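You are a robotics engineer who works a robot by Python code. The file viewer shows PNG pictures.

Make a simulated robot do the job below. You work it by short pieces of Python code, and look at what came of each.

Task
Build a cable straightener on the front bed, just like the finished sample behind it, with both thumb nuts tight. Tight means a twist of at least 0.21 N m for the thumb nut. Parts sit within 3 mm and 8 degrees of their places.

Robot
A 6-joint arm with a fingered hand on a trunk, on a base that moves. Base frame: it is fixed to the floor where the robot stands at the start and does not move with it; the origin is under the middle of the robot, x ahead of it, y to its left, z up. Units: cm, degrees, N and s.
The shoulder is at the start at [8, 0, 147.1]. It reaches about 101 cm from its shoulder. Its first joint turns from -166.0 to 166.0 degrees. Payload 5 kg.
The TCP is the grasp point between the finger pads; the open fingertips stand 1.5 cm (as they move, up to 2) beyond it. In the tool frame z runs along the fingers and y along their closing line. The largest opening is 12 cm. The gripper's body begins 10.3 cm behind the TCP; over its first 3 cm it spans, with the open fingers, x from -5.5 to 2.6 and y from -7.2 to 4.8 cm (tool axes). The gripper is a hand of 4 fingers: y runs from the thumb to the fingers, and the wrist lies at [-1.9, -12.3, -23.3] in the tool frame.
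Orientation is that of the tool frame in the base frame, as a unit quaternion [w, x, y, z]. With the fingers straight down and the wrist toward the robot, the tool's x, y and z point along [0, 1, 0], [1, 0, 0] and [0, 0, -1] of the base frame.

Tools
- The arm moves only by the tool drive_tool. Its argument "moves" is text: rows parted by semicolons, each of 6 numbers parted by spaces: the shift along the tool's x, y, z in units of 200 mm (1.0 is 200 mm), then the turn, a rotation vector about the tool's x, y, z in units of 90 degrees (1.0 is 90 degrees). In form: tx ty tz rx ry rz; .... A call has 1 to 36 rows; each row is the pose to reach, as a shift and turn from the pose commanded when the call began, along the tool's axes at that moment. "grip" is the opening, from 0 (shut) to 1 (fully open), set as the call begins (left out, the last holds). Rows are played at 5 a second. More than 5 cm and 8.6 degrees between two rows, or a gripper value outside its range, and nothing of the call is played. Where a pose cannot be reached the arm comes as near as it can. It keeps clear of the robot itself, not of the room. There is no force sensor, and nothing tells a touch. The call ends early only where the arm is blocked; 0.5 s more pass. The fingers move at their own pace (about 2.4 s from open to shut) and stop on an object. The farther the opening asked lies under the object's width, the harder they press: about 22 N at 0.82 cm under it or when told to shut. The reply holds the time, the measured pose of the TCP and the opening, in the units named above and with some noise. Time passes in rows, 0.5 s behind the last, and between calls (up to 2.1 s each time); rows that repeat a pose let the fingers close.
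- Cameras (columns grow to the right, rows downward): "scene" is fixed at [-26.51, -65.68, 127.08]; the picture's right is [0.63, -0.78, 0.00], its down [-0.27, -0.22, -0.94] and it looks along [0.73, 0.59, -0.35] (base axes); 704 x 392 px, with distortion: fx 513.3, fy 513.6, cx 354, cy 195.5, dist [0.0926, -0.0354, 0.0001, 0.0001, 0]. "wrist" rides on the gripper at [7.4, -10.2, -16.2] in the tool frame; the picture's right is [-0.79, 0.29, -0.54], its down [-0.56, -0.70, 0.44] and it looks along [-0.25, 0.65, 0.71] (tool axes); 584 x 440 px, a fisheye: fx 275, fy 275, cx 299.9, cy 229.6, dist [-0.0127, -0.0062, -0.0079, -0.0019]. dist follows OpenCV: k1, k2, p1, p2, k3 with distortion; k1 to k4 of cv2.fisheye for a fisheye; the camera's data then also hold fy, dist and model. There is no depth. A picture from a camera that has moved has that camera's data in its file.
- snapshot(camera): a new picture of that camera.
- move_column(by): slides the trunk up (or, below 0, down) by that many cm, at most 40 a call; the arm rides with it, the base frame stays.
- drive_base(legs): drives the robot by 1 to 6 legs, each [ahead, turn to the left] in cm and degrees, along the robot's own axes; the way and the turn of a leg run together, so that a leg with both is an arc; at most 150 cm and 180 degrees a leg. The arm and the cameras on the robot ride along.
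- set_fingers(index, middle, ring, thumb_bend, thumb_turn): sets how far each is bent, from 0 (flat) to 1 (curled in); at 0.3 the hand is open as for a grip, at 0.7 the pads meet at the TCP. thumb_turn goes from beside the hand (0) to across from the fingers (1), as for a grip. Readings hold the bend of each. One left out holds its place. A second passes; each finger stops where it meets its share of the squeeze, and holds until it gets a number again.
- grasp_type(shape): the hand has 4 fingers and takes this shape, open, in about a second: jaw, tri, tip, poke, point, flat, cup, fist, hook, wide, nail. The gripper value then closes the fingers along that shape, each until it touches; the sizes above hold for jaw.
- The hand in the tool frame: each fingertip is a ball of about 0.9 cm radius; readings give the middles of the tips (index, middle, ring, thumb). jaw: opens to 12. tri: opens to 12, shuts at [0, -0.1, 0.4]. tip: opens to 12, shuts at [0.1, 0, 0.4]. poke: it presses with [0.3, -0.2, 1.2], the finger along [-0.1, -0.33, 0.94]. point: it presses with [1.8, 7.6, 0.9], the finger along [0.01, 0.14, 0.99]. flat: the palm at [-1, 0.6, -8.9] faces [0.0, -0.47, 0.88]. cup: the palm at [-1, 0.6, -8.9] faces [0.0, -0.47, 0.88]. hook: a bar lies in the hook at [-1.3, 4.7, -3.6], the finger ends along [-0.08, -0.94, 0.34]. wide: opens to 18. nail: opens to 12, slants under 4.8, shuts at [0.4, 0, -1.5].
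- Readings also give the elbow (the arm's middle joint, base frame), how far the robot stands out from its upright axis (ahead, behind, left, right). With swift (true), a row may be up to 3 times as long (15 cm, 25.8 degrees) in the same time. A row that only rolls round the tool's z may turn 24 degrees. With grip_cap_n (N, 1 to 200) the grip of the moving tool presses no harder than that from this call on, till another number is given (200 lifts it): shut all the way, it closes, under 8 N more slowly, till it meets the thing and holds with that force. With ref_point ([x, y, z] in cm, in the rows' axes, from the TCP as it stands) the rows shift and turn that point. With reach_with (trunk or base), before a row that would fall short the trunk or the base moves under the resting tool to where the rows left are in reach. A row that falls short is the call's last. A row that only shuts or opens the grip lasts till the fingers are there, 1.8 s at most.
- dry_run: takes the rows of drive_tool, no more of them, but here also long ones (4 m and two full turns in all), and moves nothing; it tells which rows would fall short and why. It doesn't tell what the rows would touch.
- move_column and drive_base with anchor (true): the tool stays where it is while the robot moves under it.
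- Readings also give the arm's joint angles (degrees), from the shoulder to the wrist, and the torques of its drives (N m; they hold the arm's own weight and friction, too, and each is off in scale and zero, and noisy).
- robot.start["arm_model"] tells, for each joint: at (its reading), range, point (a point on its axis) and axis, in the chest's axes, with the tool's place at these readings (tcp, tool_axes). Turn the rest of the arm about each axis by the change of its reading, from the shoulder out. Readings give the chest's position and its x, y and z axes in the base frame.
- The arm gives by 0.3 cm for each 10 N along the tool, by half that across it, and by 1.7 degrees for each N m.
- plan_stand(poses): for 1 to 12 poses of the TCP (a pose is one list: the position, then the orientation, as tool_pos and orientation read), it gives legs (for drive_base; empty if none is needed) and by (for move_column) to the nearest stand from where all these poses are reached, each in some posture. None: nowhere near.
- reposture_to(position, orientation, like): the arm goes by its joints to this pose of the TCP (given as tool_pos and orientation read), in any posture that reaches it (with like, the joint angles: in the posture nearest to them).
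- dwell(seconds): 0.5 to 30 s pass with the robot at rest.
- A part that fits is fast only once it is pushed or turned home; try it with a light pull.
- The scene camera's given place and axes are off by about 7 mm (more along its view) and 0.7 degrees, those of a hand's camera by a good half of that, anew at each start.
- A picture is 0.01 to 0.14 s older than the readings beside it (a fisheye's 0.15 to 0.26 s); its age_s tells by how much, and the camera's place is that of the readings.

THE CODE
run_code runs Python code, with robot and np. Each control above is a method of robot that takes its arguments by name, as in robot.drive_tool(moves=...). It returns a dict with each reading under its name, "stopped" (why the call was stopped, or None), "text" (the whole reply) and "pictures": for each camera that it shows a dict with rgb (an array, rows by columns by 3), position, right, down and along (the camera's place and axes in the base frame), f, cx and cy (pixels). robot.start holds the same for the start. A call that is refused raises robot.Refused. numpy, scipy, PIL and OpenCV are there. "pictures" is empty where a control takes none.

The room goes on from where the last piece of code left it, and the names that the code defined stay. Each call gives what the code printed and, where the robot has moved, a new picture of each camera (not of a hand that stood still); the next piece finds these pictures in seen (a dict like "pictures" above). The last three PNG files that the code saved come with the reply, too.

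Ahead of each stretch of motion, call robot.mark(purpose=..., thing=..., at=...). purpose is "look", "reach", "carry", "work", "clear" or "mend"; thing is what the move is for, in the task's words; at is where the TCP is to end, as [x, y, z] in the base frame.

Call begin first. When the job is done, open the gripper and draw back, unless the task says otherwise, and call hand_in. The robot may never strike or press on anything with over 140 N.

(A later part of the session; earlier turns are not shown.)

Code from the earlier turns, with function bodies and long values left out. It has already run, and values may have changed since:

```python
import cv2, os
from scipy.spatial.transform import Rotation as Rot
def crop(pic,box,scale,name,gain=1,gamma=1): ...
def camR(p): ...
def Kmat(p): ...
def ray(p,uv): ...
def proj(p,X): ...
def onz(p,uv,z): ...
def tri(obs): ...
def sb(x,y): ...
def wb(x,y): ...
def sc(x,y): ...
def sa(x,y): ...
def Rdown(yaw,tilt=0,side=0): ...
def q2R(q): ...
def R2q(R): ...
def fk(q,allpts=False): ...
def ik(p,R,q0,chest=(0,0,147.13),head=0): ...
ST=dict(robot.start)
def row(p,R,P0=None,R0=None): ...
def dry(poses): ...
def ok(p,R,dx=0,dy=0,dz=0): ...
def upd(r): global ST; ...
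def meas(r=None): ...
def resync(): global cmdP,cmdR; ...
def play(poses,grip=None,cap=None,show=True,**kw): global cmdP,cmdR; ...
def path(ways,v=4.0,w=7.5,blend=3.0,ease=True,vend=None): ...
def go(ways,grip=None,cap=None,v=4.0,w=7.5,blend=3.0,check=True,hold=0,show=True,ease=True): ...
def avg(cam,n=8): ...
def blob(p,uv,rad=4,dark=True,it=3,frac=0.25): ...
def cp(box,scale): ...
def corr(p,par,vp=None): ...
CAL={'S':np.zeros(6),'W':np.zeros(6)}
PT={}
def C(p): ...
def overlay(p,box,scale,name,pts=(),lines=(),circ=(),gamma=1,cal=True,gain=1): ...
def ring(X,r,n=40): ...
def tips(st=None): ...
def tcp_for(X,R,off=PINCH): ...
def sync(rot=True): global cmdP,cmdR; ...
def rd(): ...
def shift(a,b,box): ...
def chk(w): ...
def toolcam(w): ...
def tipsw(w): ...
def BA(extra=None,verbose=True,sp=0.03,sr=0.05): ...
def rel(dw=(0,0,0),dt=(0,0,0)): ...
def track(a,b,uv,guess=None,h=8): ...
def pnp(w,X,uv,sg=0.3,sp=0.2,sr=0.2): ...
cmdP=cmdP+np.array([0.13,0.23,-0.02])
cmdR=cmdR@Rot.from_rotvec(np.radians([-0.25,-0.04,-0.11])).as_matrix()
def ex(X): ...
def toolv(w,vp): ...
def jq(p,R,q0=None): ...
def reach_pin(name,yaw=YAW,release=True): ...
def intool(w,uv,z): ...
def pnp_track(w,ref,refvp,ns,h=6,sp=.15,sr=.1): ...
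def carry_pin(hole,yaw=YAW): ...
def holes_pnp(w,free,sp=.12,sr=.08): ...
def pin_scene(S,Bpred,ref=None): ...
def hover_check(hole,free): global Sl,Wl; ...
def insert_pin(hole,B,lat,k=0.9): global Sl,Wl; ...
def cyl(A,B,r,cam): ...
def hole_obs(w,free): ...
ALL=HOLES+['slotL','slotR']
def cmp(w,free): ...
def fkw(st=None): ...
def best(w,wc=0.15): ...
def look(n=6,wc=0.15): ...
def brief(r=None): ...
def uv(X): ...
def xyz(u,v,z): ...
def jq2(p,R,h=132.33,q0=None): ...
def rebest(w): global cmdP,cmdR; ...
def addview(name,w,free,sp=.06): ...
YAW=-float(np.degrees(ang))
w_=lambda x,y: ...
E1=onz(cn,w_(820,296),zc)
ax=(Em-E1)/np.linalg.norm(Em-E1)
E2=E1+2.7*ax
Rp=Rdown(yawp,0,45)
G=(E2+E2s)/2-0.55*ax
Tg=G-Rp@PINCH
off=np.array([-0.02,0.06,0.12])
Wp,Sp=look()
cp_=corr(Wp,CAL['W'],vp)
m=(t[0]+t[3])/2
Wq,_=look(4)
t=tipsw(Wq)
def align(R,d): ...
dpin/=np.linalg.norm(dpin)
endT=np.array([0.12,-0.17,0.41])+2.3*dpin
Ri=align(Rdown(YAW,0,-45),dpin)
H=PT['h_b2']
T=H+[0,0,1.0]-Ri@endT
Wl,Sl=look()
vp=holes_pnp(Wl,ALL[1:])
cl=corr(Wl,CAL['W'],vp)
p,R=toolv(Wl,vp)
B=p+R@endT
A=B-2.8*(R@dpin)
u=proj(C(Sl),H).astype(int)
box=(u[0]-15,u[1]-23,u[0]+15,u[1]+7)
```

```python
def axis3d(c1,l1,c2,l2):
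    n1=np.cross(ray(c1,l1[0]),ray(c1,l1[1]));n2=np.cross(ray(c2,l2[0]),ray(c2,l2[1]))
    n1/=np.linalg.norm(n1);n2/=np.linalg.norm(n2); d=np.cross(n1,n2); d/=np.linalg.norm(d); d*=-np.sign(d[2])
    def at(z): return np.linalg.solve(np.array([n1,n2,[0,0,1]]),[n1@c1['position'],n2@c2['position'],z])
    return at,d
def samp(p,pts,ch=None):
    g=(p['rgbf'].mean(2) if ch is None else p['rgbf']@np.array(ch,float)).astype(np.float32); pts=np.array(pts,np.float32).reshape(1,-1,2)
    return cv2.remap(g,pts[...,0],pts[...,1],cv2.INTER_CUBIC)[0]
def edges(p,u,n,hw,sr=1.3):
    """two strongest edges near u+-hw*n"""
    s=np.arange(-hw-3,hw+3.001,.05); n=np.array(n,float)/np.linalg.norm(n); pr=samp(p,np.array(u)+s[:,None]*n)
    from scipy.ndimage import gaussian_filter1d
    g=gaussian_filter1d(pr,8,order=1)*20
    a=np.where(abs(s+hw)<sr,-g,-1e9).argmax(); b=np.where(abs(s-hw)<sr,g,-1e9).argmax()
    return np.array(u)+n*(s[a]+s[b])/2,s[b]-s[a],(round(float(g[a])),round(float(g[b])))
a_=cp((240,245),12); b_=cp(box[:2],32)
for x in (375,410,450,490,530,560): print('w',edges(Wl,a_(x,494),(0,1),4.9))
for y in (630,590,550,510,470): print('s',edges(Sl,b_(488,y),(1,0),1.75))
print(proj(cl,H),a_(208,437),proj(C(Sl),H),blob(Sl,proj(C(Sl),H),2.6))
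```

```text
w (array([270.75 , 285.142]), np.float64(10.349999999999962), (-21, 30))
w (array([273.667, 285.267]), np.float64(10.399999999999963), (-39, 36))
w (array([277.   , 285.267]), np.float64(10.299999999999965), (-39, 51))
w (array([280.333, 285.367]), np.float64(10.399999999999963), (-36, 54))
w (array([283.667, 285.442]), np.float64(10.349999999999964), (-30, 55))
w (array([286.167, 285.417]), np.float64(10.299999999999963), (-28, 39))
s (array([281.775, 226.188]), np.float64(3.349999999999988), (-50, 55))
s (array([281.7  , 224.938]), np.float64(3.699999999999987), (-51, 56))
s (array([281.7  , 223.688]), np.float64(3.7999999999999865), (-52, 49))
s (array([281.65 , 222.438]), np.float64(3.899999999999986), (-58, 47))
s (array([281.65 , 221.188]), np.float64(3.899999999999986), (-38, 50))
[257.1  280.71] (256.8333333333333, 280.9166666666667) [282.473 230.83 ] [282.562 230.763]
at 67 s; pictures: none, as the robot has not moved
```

```python
at,d=axis3d(cl,[(272,285.2),(286,285.45)],C(Sl),[(281.73,225.5),(281.64,221.2)])
zs=np.arange(82,83.5,.01); ze=zs[np.argmin([abs(proj(cl,at(z))[0]-a_(352,492)[0]) for z in zs])]
B=at(ze); H=PT['h_b2']; Hm=tri([(cl,a_(208,437)),(C(Sl),(282.56,230.76))])[0]; print('end',B,'dir',d,np.degrees(np.arccos(-d[2])),'B-H',B-H,Hm-H)
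dpin=R.T@d; endT=R.T@(B-p); off=p-cmdP; print(dpin,endT)
dR=align(np.eye(3),d)
R2=dR@cmdR; P2=(H+[0,0,0.35])-dR@(B-p)-off
r=go([(P2,R2)],v=.5,w=2,hold=2)
Wl,Sl=look(); vp=holes_pnp(Wl,ALL[1:]); cl=corr(Wl,CAL['W'],vp); p,R=toolv(Wl,vp); print('true-cmd',p-cmdP)
B=p+R@endT; A=B-2.8*(R@dpin); print('B-H',B-H,R@dpin)
overlay(cl,(245,255,315,315),15,'a.png',lines=cyl(A,B,.38,cl)+[ring(H,.41)],gamma=.7,cal=False)
overlay(Sl,box,32,'b.png',lines=cyl(A,B,.38,C(Sl))+[ring(H,.41)],gamma=.8)
```

```text
end [41.193  9.568 82.65 ] dir [-0.055 -0.026 -0.998] 3.4997071239883386 B-H [-0.242 -0.1    0.983] [-0.001 -0.008 -0.003]
[ 0.671 -0.142  0.728] [ 1.811 -0.57   2.046]
t 68.2 stop None cmd [41.71, 9.85, 84.74] err [0.07, 0.01, 0.06] fk [0.01, 0.04, 0.14] rerr [0.05, 0.03, -0.0] open 0.11 tips [0.17, 0.95, 0.51] [0.02, -1.2, 0.39] q [-38.0, 12.7, 0.0, 97.2, -63.0, -103.8, 24.4] tq [1.53, 13.78, -1.81, 10.2, -1.89, 0.55, 0.02]
['h_b4', 'h_f1', 'h_f2', 'h_f3', 'slotL'] vp [-0.037 -0.056 -0.011 -0.272  0.054  0.07 ] rms 0.17
true-cmd [ 0.009 -0.05   0.153]
B-H [0.108 0.127 0.44 ] [ 0.002 -0.002 -1.   ]
at 68 s; pictures: scene, wrist, a.png, b.png
```

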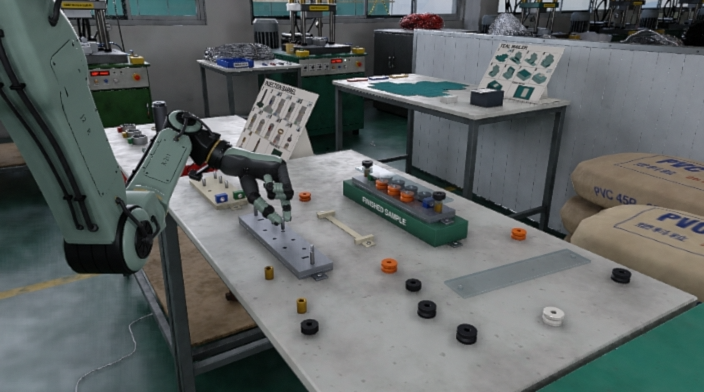

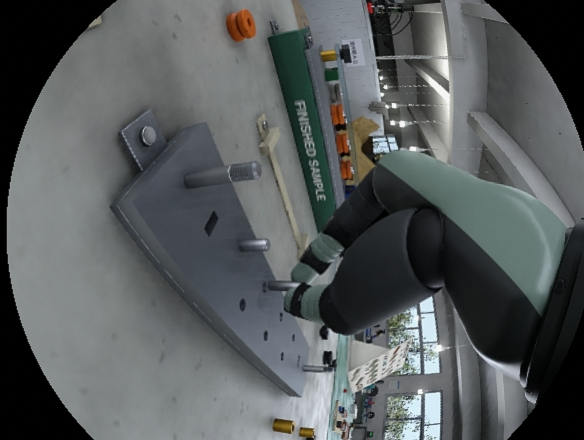

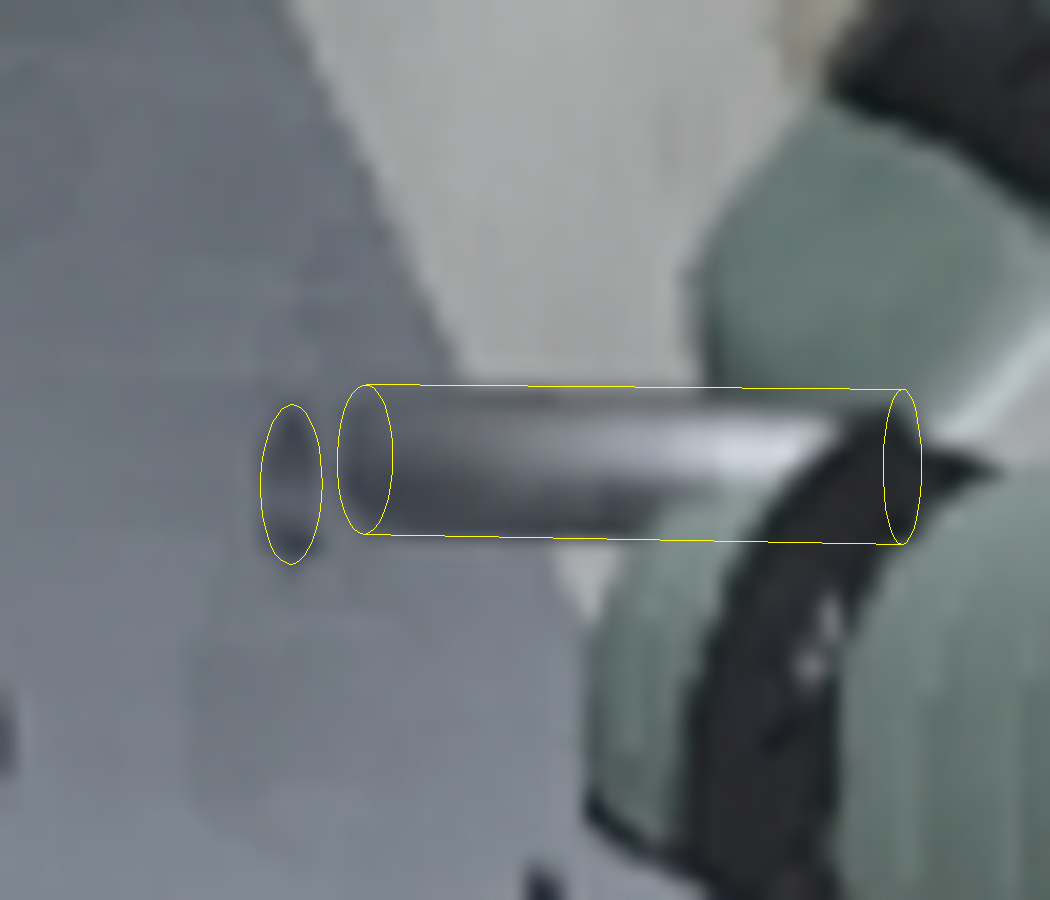

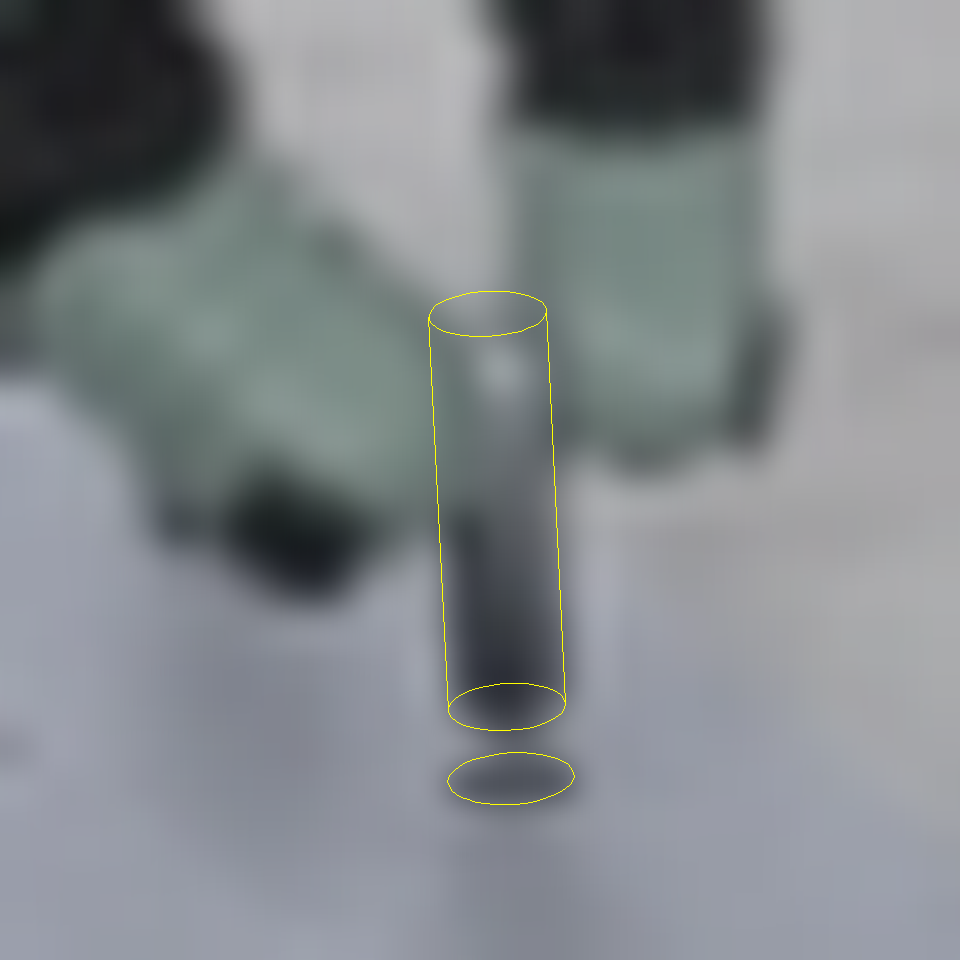

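```python
def pin_meas(cw,S,B,d,ts=(.35,.55,.75,.95),show=True,hw_w=.385,hw_s=.38):
    """refine lateral place of the pin end B (axis d points down) from both cameras"""
    rows=[];rhs=[]
    for c,hw,wt in ((cw,hw_w,1),(C(S),hw_s,1)):
        v=B-c['position']; n=np.cross(d,v); n/=np.linalg.norm(n); offs=[]
        for t in ts:
            X=B-t*d; u=proj(c,X); un=proj(c,X+n*.1)-u; sc=np.linalg.norm(un)/.1; un/=np.linalg.norm(un)
            m,w,g=edges(c,u,un,hw*sc,sr=.2*sc if sc>8 else 1.2)
            offs.append(((m-u)@un/sc,w/sc,min(-g[0],g[1])))
        offs=np.array(offs); 
        if show: print(' edges',offs.round(2).tolist())
        wg=np.clip(offs[:,2],.1,None)*(abs(offs[:,1]-2*hw)<.13)+1e-6
        rows.append(n[:2]); rhs.append((offs[:,0]*wg).sum()/wg.sum())
    return B+np.r_[np.linalg.solve(np.array(rows),rhs),0]
B2=pin_meas(cl,Sl,B,R@dpin); print('B-H',B2-H)
d=(H-B2)*[1,1,0]
r=play([(rel(d+[0,0,-.12]),cmdR),(rel(d+[0,0,-.25]),cmdR)]+[(rel(d+[0,0,-.25]),cmdR)]*2)
Wl,Sl=look(); vp=holes_pnp(Wl,ALL[3:]); cl=corr(Wl,CAL['W'],vp); p,R=toolv(Wl,vp); print('true-cmd',p-cmdP)
B=p+R@endT; B=pin_meas(cl,Sl,B,R@dpin); A=B-2.8*(R@dpin); print('B-H',B-H,R@dpin)
overlay(cl,(245,255,315,315),15,'a.png',lines=cyl(A,B,.38,cl)+[ring(H,.41)],gamma=.7,cal=False)
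overlay(Sl,box,32,'b.png',lines=cyl(A,B,.38,C(Sl))+[ring(H,.41)],gamma=.8)
```

```text
edges [[0.0, 0.79, 7.0], [-0.0, 0.8, 31.0], [0.0, 0.78, 34.0], [-0.0, 0.78, 37.0]]
 edges [[0.03, 0.76, 57.0], [0.03, 0.78, 56.0], [0.03, 0.78, 53.0], [0.03, 0.77, 49.0]]
B-H [0.117 0.093 0.44 ]
t 69.1 stop None cmd [41.6, 9.76, 84.49] err [-0.09, -0.01, 0.16] fk [-0.0, -0.04, 0.14] rerr [0.05, 0.03, -0.0] open 0.11 tips [0.17, 0.95, 0.51] [0.02, -1.2, 0.39] q [-37.9, 12.4, 0.0, 97.2, -62.9, -103.7, 24.7] tq [1.19, 14.28, -2.04, 9.65, -1.96, 0.64, -0.01]
['h_b4', 'h_f1', 'h_f2', 'h_f3', 'slotL'] vp [-0.05  -0.073 -0.056 -0.066  0.021  0.026] rms 0.21
true-cmd [-0.042 -0.088  0.103]
 edges [[0.0, 0.8, 7.0], [0.0, 0.79, 10.0], [-0.0, 0.8, 12.0], [0.0, 0.79, 33.0]]
 edges [[0.06, 0.76, 54.0], [0.06, 0.77, 52.0], [0.06, 0.75, 48.0], [0.06, 0.76, 44.0]]
B-H [-0.039 -0.064  0.139] [ 0.003  0.002 -1.   ]
at 69 s; pictures: scene, wrist, a.png, b.png
```

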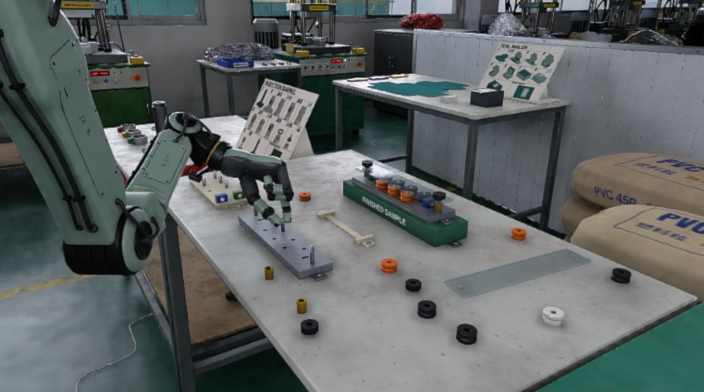

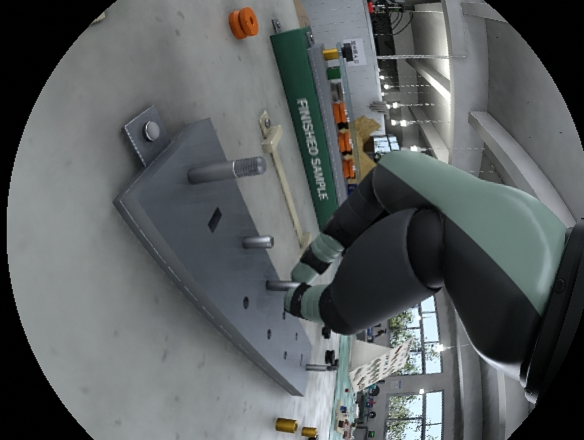

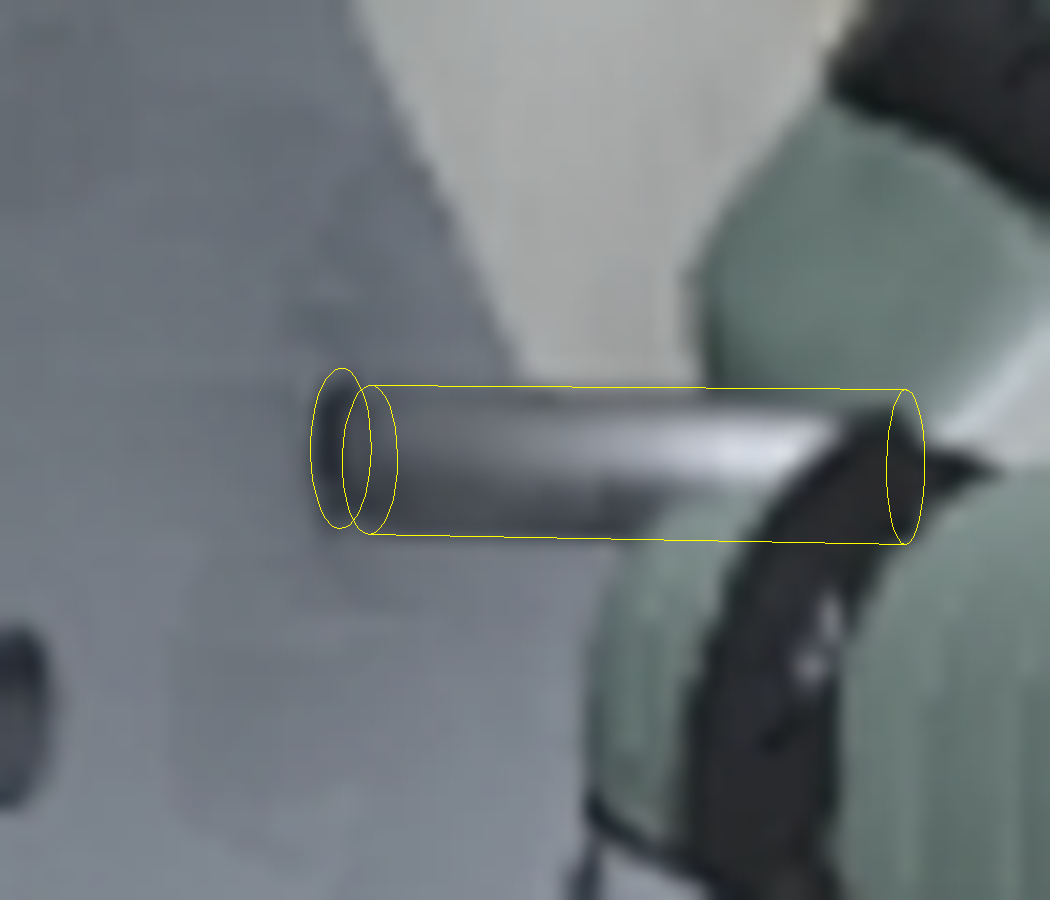

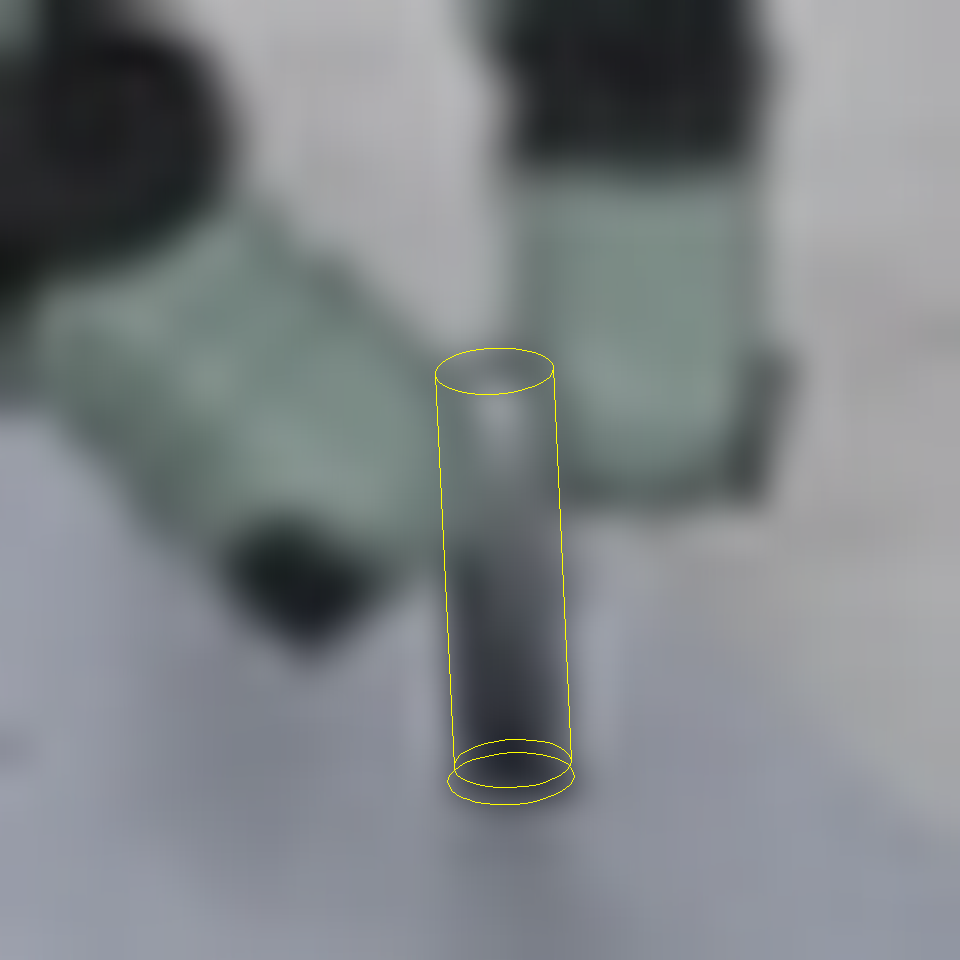

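```python
r=play([(rel([.025,.035,z]),cmdR) for z in (-.08,-.25,-.45,-.45)])
Wl,Sl=look(4)
overlay(Wl,(245,255,315,315),15,'a.png',gamma=.7)
overlay(Sl,box,32,'b.png',lines=[ring(H,.41)],gamma=.8)
```

```text
t 70.0 stop None cmd [41.62, 9.79, 84.04] err [0.1, 0.01, 0.13] fk [0.06, 0.1, 0.13] rerr [0.05, 0.03, -0.0] open 0.11 tips [0.17, 0.95, 0.51] [0.02, -1.2, 0.39] q [-38.0, 12.5, 0.0, 96.3, -62.7, -103.4, 25.5] tq [0.9, 14.67, -2.08, 9.8, -1.93, 0.64, 0.03]
at 70 s; pictures: scene, wrist, a.png, b.png
```

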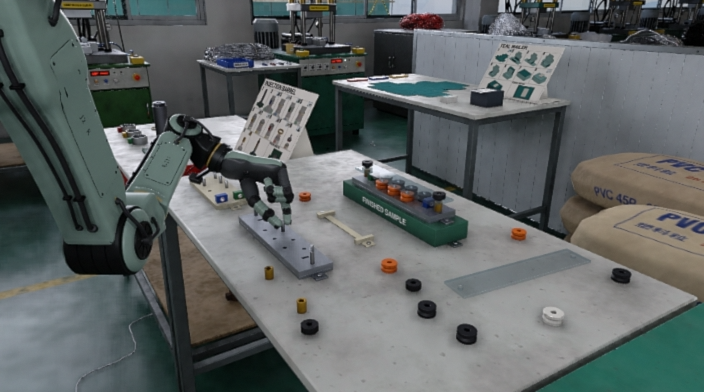

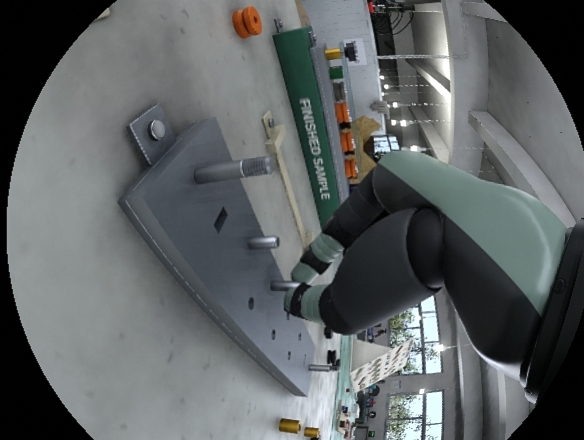

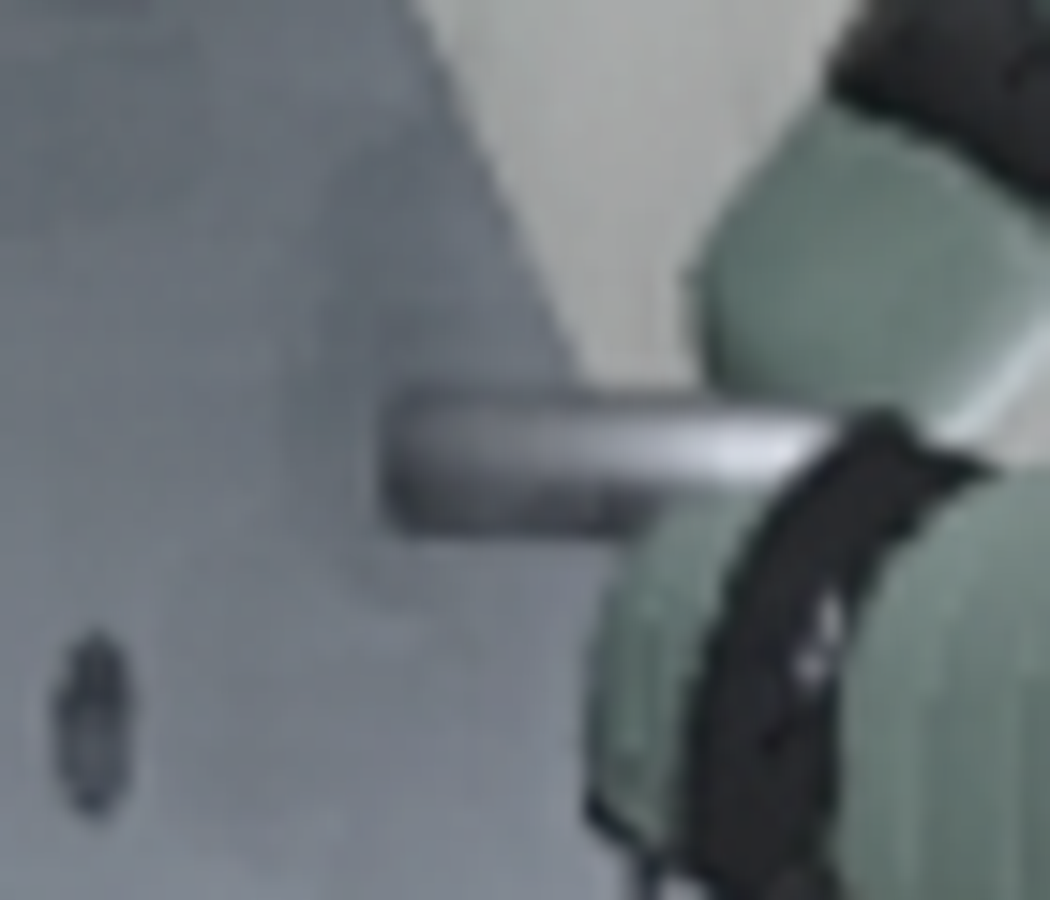

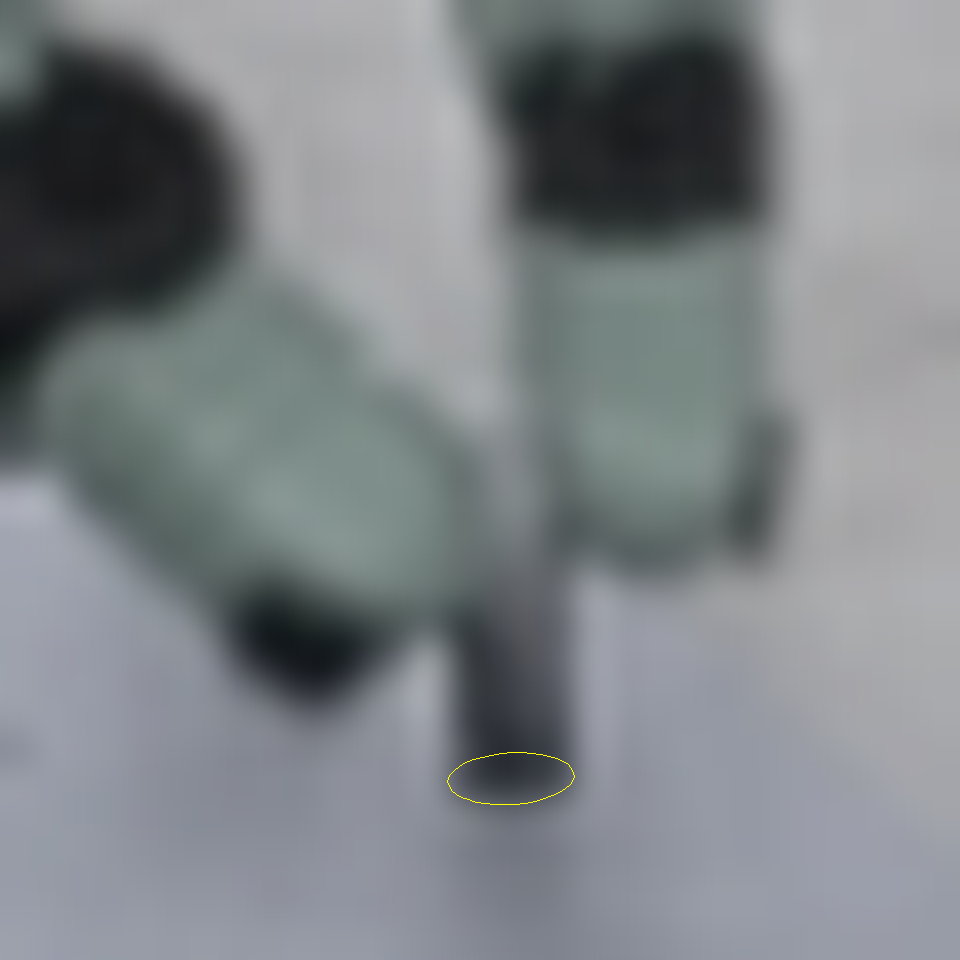

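```python
r=play([(rel([0,0,z]),cmdR) for z in (-.2,-.45,-.65)])
Wl,Sl=look(4)
overlay(Wl,(225,215,325,315),11,'a.png',gamma=.7,lines=[ring(PT['h_b1']+[0,0,1.92],.38),ring(PT['h_b1'],.38)])
overlay(Sl,box,32,'b.png',lines=[ring(H,.41),ring(H+[0,0,1.92],.38)],gamma=.8)
```

```text
t 70.9 stop None cmd [41.62, 9.79, 83.39] err [0.06, 0.14, 0.02] fk [0.01, 0.06, 0.15] rerr [0.05, 0.03, -0.0] open 0.11 tips [0.17, 0.95, 0.51] [0.02, -1.2, 0.39] q [-38.0, 12.2, 0.0, 95.6, -62.5, -102.9, 26.4] tq [0.23, 13.35, -2.07, 9.35, -1.64, 0.52, 0.03]
at 71 s; pictures: scene, wrist, a.png, b.png
```

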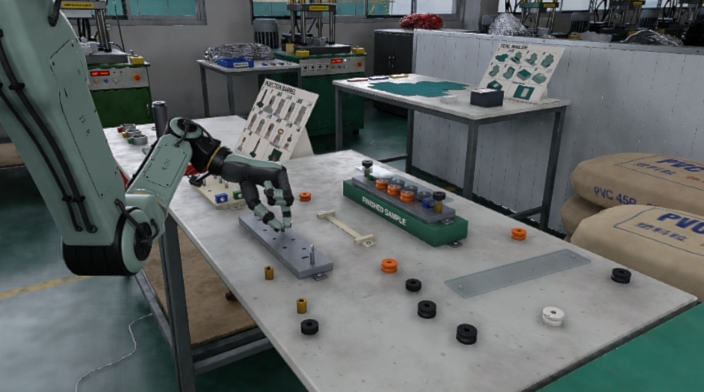

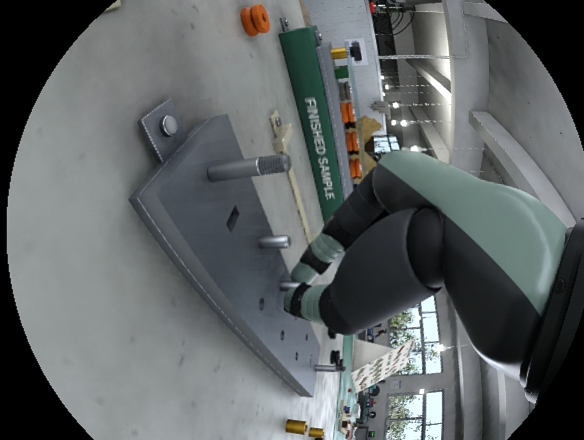

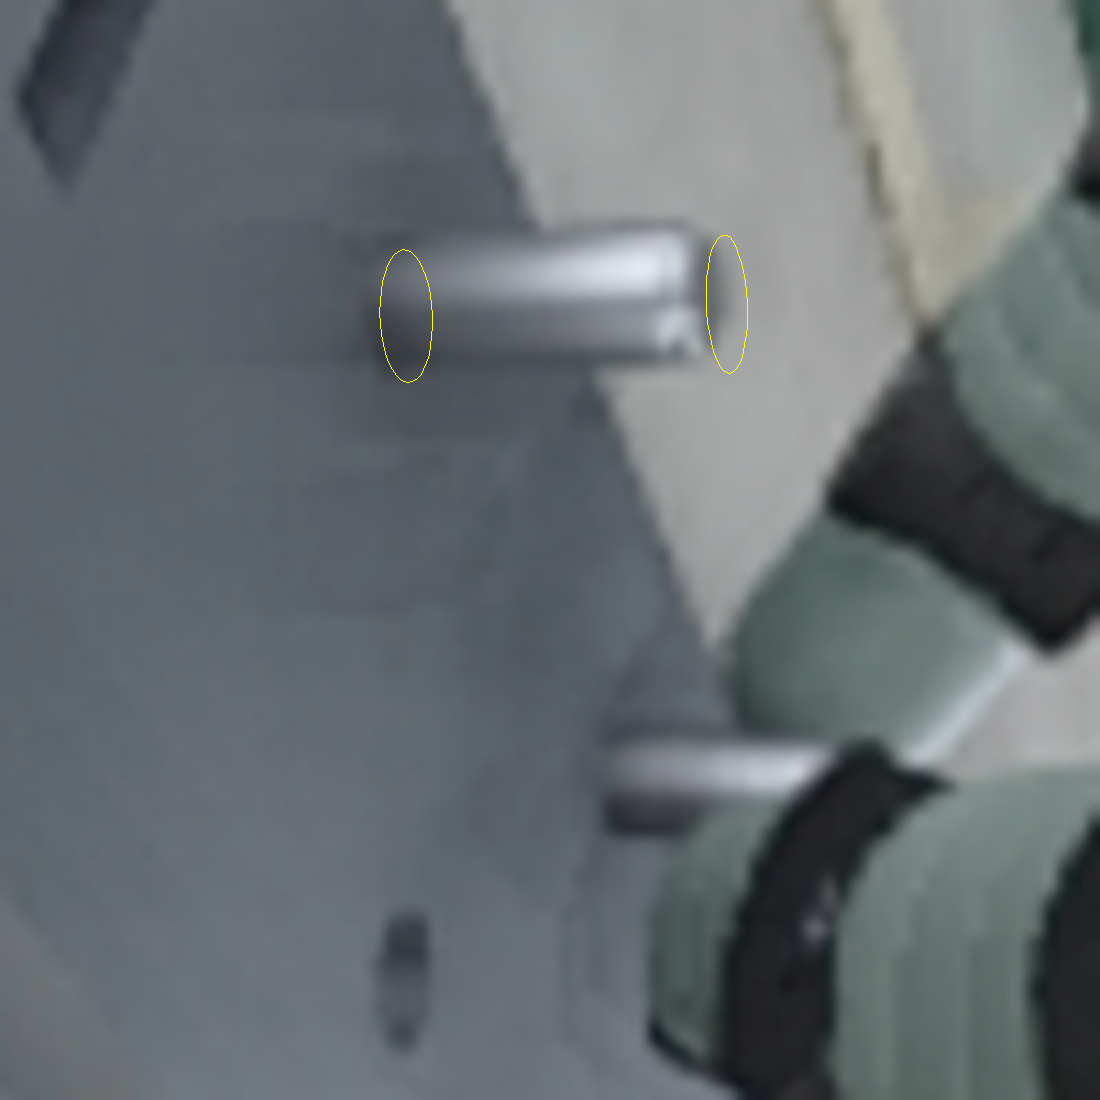

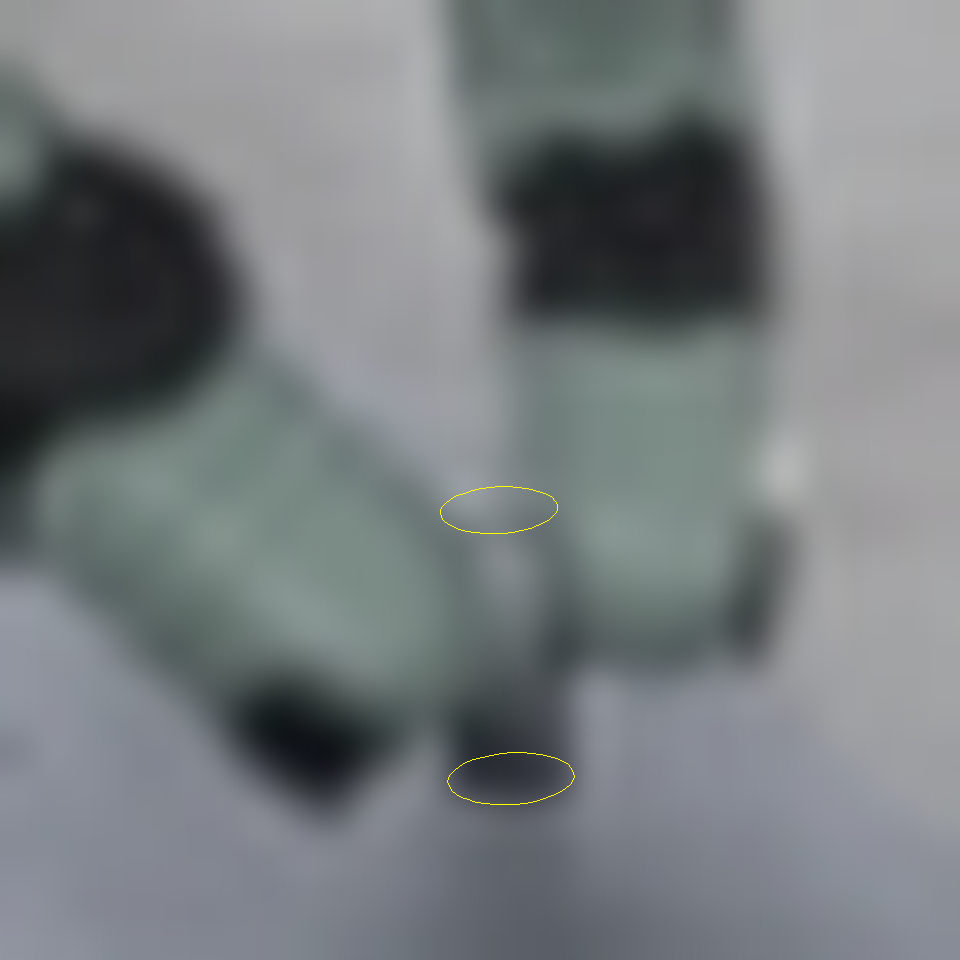

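```python
DP=np.array([np.sin(np.radians(25)),-0.08,np.cos(np.radians(25))]); DP/=np.linalg.norm(DP)
PIN0=np.array([0.13,-0.12,0.42])
def Rpin(yaw): return align(Rdown(yaw,0,-25),DP)
for k in ['p_b3t','p_b2t','p_f2t','p_f1t','p_b1t']:
    print(k,PT[k],[jq2(PT[k],Rpin(y)) for y in (0,15,30,45)])
def mk(purpose,thing,at): robot.mark(purpose=purpose,thing=thing,at=[round(float(v),1) for v in at])
def reach_pin(name,yaw,off=(0.05,0.05,0.1),zc=88.6):
    global Wl,Sl
    R=Rpin(yaw); T=PT[name]-[0,0,.55]-R@PIN0-np.array(off)
    mk('clear','axle pin',rel((0,0,4))); play([(cmdP,cmdR)],grip=0.16,show=False)
    mk('reach','next axle pin in the rack',T)
    go([(np.r_[cmdP[:2],zc+.4],cmdR),(np.r_[T[:2],zc],R),(T,R)],blend=1.8,hold=2)
    Wl,Sl=look(); p,Rt=toolcam(Wl); G=PT[name]-[0,0,.55]
    e=G-(p+Rt@PIN0); print('true-cmd',p-cmdP,'pin-pinch (world)',e,'tool',Rt.T@e)
    t=tipsw(Wl); L=[]
    for k in PT:
        if k.startswith('p_') and k.endswith('t'): L+=cyl(PT[k],PT[k]-[0,0,1.92],.38,C(Wl))
    overlay(Wl,(200,190,360,350),6,'a.png',pts=t[[0,3]],lines=L,gamma=.8)
    return e
e=reach_pin('p_b3t',10)
crop(Sl,(245,190,315,250),14,'b.png',gamma=.8)
```

```text
p_b3t [51.797 41.688 83.138] [[-50, 44, 50, -47, -83, 44], [-49, 36, 65, -42, -77, 27], [-47, 30, 75, -33, -70, 10], [-43, 26, 81, -20, -64, -8]]
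p_b2t [53.268 45.973 83.139] [[-51, 58, 21, -49, -74, 55], [-50, 44, 49, -43, -73, 33], [-48, 37, 63, -35, -66, 15], [-45, 32, 71, -23, -61, -4]]
p_f2t [49.099 47.333 83.139] [[-55, 51, 35, -48, -82, 52], [-54, 41, 56, -44, -77, 34], [-52, 34, 68, -36, -70, 17], [-49, 29, 76, -25, -64, -1]]
p_f1t [50.526 51.599 83.14 ] [None, [-55, 52, 34, -46, -71, 42], [-54, 42, 53, -39, -66, 22], [-51, 36, 64, -27, -60, 3]]
p_b1t [54.702 50.225 83.139] [None, [-52, 60, 18, -48, -62, 47], [-50, 46, 47, -38, -61, 21], [-47, 40, 58, -25, -56, 0]]
t 75.7 stop None cmd [51.82, 41.71, 82.93] err [0.04, 0.1, -0.02] fk [0.17, 0.02, 0.08] rerr [-0.19, -0.01, 0.05] open 1.97 tips [0.12, 1.89, 0.48] [0.01, -2.06, 0.42] q [-49.4, 38.2, 0.0, 60.1, -43.9, -78.5, 32.9] tq [1.43, 23.99, -2.21, 11.22, -1.47, 0.77, 0.01]
true-cmd [0.125 0.049 0.024] pin-pinch (world) [-0.077  0.001  0.076] tool [-0.022 -0.069 -0.08 ]
at 76 s; pictures: scene, wrist, a.png, b.png
```

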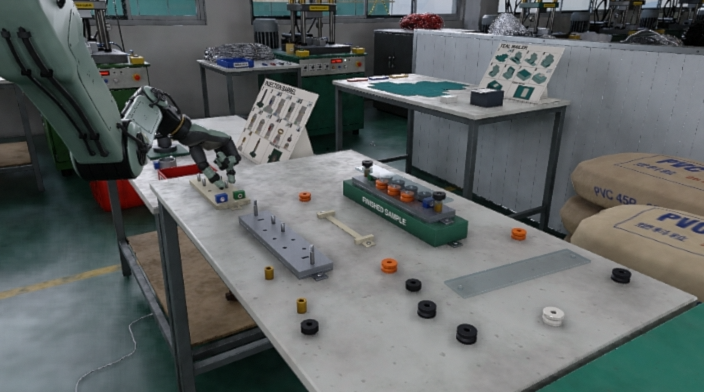

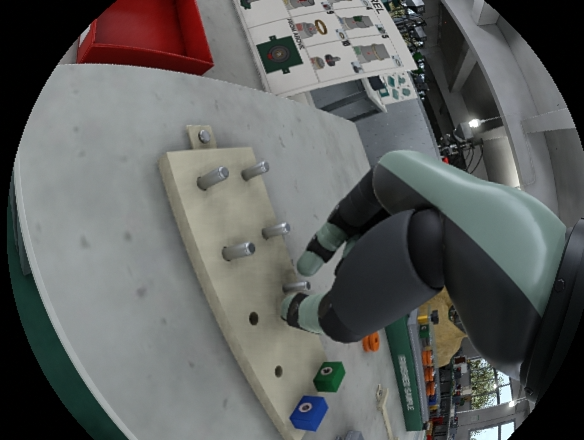

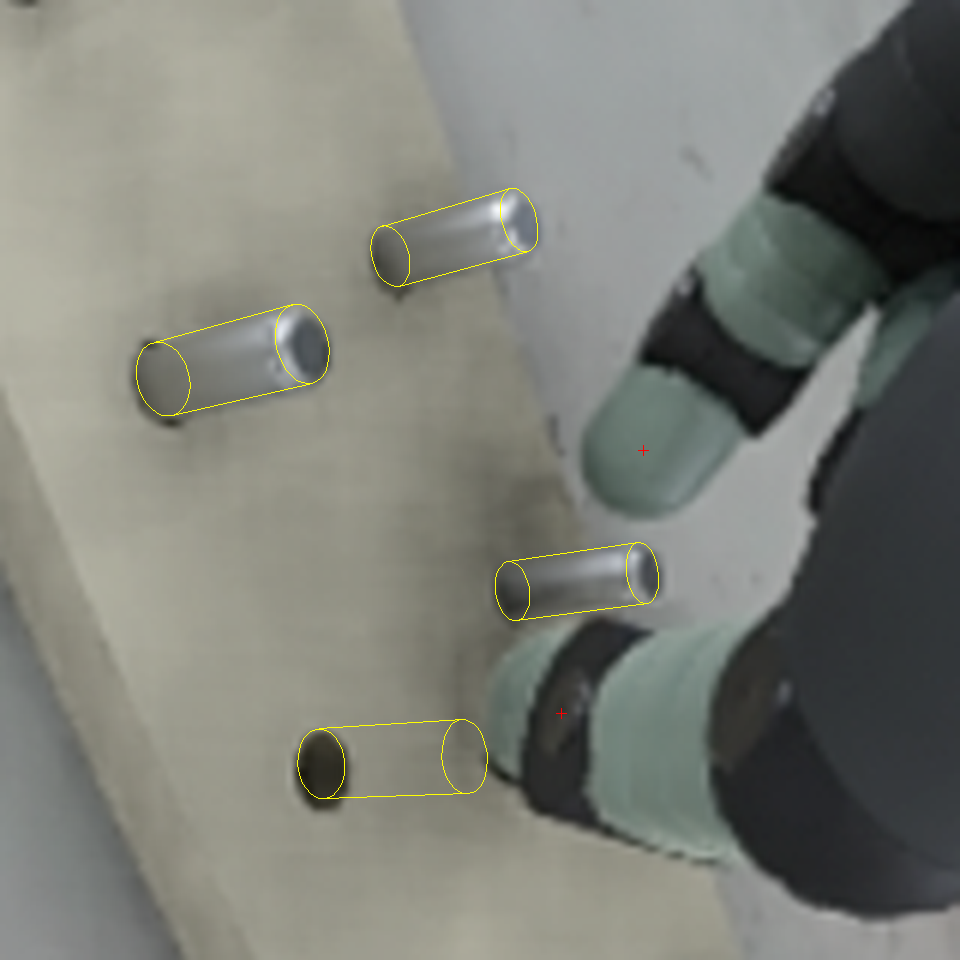

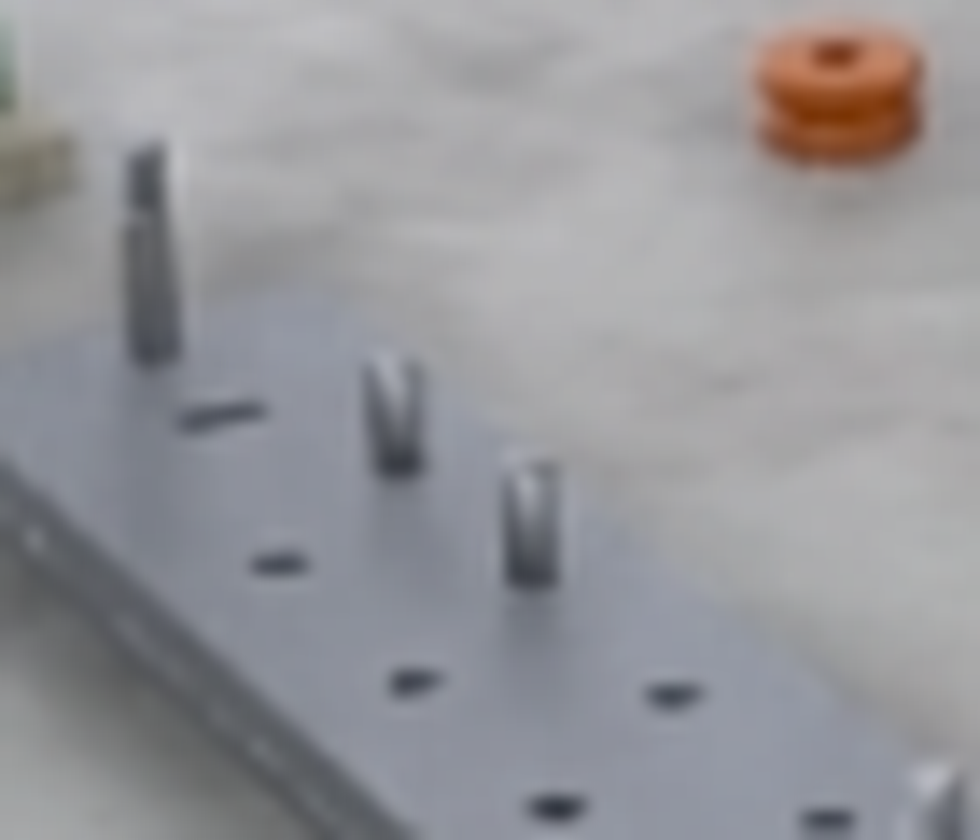

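```python
FREE=set(ALL)-{'h_b1','h_b2'}
def fit_pin(cw,S,B,d,L=2.85):
    """pin end and axis from the edges in both cameras, starting at the prediction"""
    out=[]
    for c,hw,ts in ((cw,.39,np.arange(.3,1.25,.1)),(C(S),.38,np.arange(.3,1.15,.1))):
        v=B-c['position']; n=np.cross(d,v); n/=np.linalg.norm(n); rows=[]
        # coarse: best common offset by summed edge strength
        sc=np.linalg.norm(proj(c,B+n*.1)-proj(c,B))/.1
        os_=np.arange(-.45,.451,.02); sco=[]
        for o in os_:
            Xs=B+n*o-np.outer(ts,d); e=.5/sc
            f=lambda s:samp(c,proj(c,Xs+n*s))
            sco.append(np.minimum(f(-hw-e)-f(-hw+e),60).sum()+np.minimum(f(hw+e)-f(hw-e),60).sum())
        o=os_[np.argmax(sco)]
        for t in ts:
            X=B+n*o-t*d; u=proj(c,X); un=proj(c,X+n*.1)-u; un/=np.linalg.norm(un)
            m,w,g=edges(c,u,un,hw*sc,sr=1.3)
            rows.append((t,o+(m-u)@un/sc,w/sc,min(-g[0],g[1])))
        rows=np.array(rows); good=(abs(rows[:,2]-2*hw)<.07)&(rows[:,3]>4)
        wg=np.sqrt(np.clip(rows[:,3],0,25)/25)*good/.015
        A=np.r_[np.c_[wg,wg*rows[:,0]],[[1/.5,0],[0,1/.06]]]; b=np.r_[wg*rows[:,1],0,0]
        x=np.linalg.lstsq(A,b,rcond=None)[0]; out.append((n,x,good.sum()))
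        print('  n',good.sum(),'offs',rows[:,1].round(2),'w',rows[:,2].round(2),'g',rows[:,3])
    N=np.array([o[0][:2] for o in out])
    dB=np.linalg.solve(N,[o[1][0] for o in out]); dd=np.linalg.solve(N,[o[1][1] for o in out])
    d2=d-np.r_[dd,0]; return B+np.r_[dB,0],d2/np.linalg.norm(d2),min(o[2] for o in out)
def hover_pin(hole,first=False):
    global Wl,Sl,endT,dpin,OFF,Bw,dw
    Wl,Sl=look(); vp=holes_pnp(Wl,[k for k in ALL if k in FREE and k!=hole],sp=.07,sr=.06); cl=corr(Wl,CAL['W'],vp); p,R=toolv(Wl,vp); OFF=p-cmdP
    H=PT[hole]; B,d,n=fit_pin(cl,Sl,p+R@endT,R@dpin); 
    print('true-cmd',OFF,'B-H',B-H,'tilt',np.degrees(d[:2]),'moved in hand',R.T@(B-p)-endT)
    if n>=3: endT=R.T@(B-p); dpin=R.T@d
    Bw,dw=B,d; A=B-2.85*d
    overlay(cl,(250,255,325,320),14,'a.png',lines=cyl(A,B,.38,cl)+[ring(H,.41)],gamma=.65,cal=False)
    u=proj(C(Sl),H).astype(int); box=(u[0]-15,u[1]-21,u[0]+15,u[1]+6)
    overlay(Sl,box,32,'b.png',lines=cyl(A,B,.38,C(Sl))+[ring(H,.41)],gamma=.8)
    return n
def carry_pin(hole,yaw,off=(0.0,-0.03,0.1)):
    global endT,dpin,cmdP
    H=PT[hole]; R=Rpin(yaw)
    play([(cmdP,cmdR)],grip=0,cap=6,show=False); print('gripped',ST['fingertips'][0],ST['fingertips'][3])
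    endT=PIN0+2.28*DP; dpin=DP.copy()
    T=H+[0,0,0.75]-R@endT-np.array(off)
    mk('carry','axle pin to its hole in the bed',T-[0,0,1.6])
    p0=cmdP.copy(); R0=cmdR
    ps=[(p0+[0,0,z],R0) for z in (.25,.7,1.4)]
    cmdP=ps[-1][0]
    ps+=path([(np.r_[p0[:2],89.6],R0),(np.r_[T[:2],89.6],R),(T,R)],blend=2.2)+[(T,R)]*2
    cmdP=p0
    assert len(ps)<=36; d=dry(ps); assert not d.get('would fall short'),d['text']
    play(ps)
carry_pin('h_b3',0); hover_pin('h_b3')
```

```text
gripped [0.24, 1.05, 0.42] [0.12, -1.1, 0.32]
t 81.4 stop None cmd [40.01, 5.19, 85.04] err [-0.04, -0.09, -0.16] fk [-0.02, -0.07, -0.05] rerr [-0.03, 0.08, -0.17] open 0.26 tips [0.24, 1.05, 0.42] [0.12, -1.1, 0.32] q [-23.8, -2.9, 0.0, 124.3, -34.8, -87.2, 6.6] tq [0.9, 8.52, -1.87, 10.17, -1.25, 1.34, 0.05]
['h_b4', 'h_f1', 'h_f2', 'h_f3', 'slotL', 'slotR'] vp [ 0.002 -0.     0.116 -0.027  0.     0.021] rms 0.11
  n 6 offs [ 0.04  0.03  0.01  0.01  0.02  0.02 -0.05 -0.08 -0.08 -0.08] w [0.74 0.76 0.82 0.84 0.82 0.83 0.69 0.71 0.72 0.72] g [ 6.  5.  4.  1.  9.  9. 13. 15.  9. -1.]
  n 5 offs [ 0.04  0.05  0.06  0.06  0.04 -0.   -0.08 -0.07  0.2 ] w [0.74 0.74 0.75 0.75 0.77 0.87 1.04 1.06 0.57] g [ 44.  43.  40.  26.  10.  -3.  -2.  -5. -10.]
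true-cmd [-0.013 -0.061  0.051] B-H [-0.038 -0.116  0.701] tilt [-5.165 -4.572] moved in hand [-0.083 -0.024  0.036]
at 81 s; pictures: scene, wrist, a.png, b.png
```

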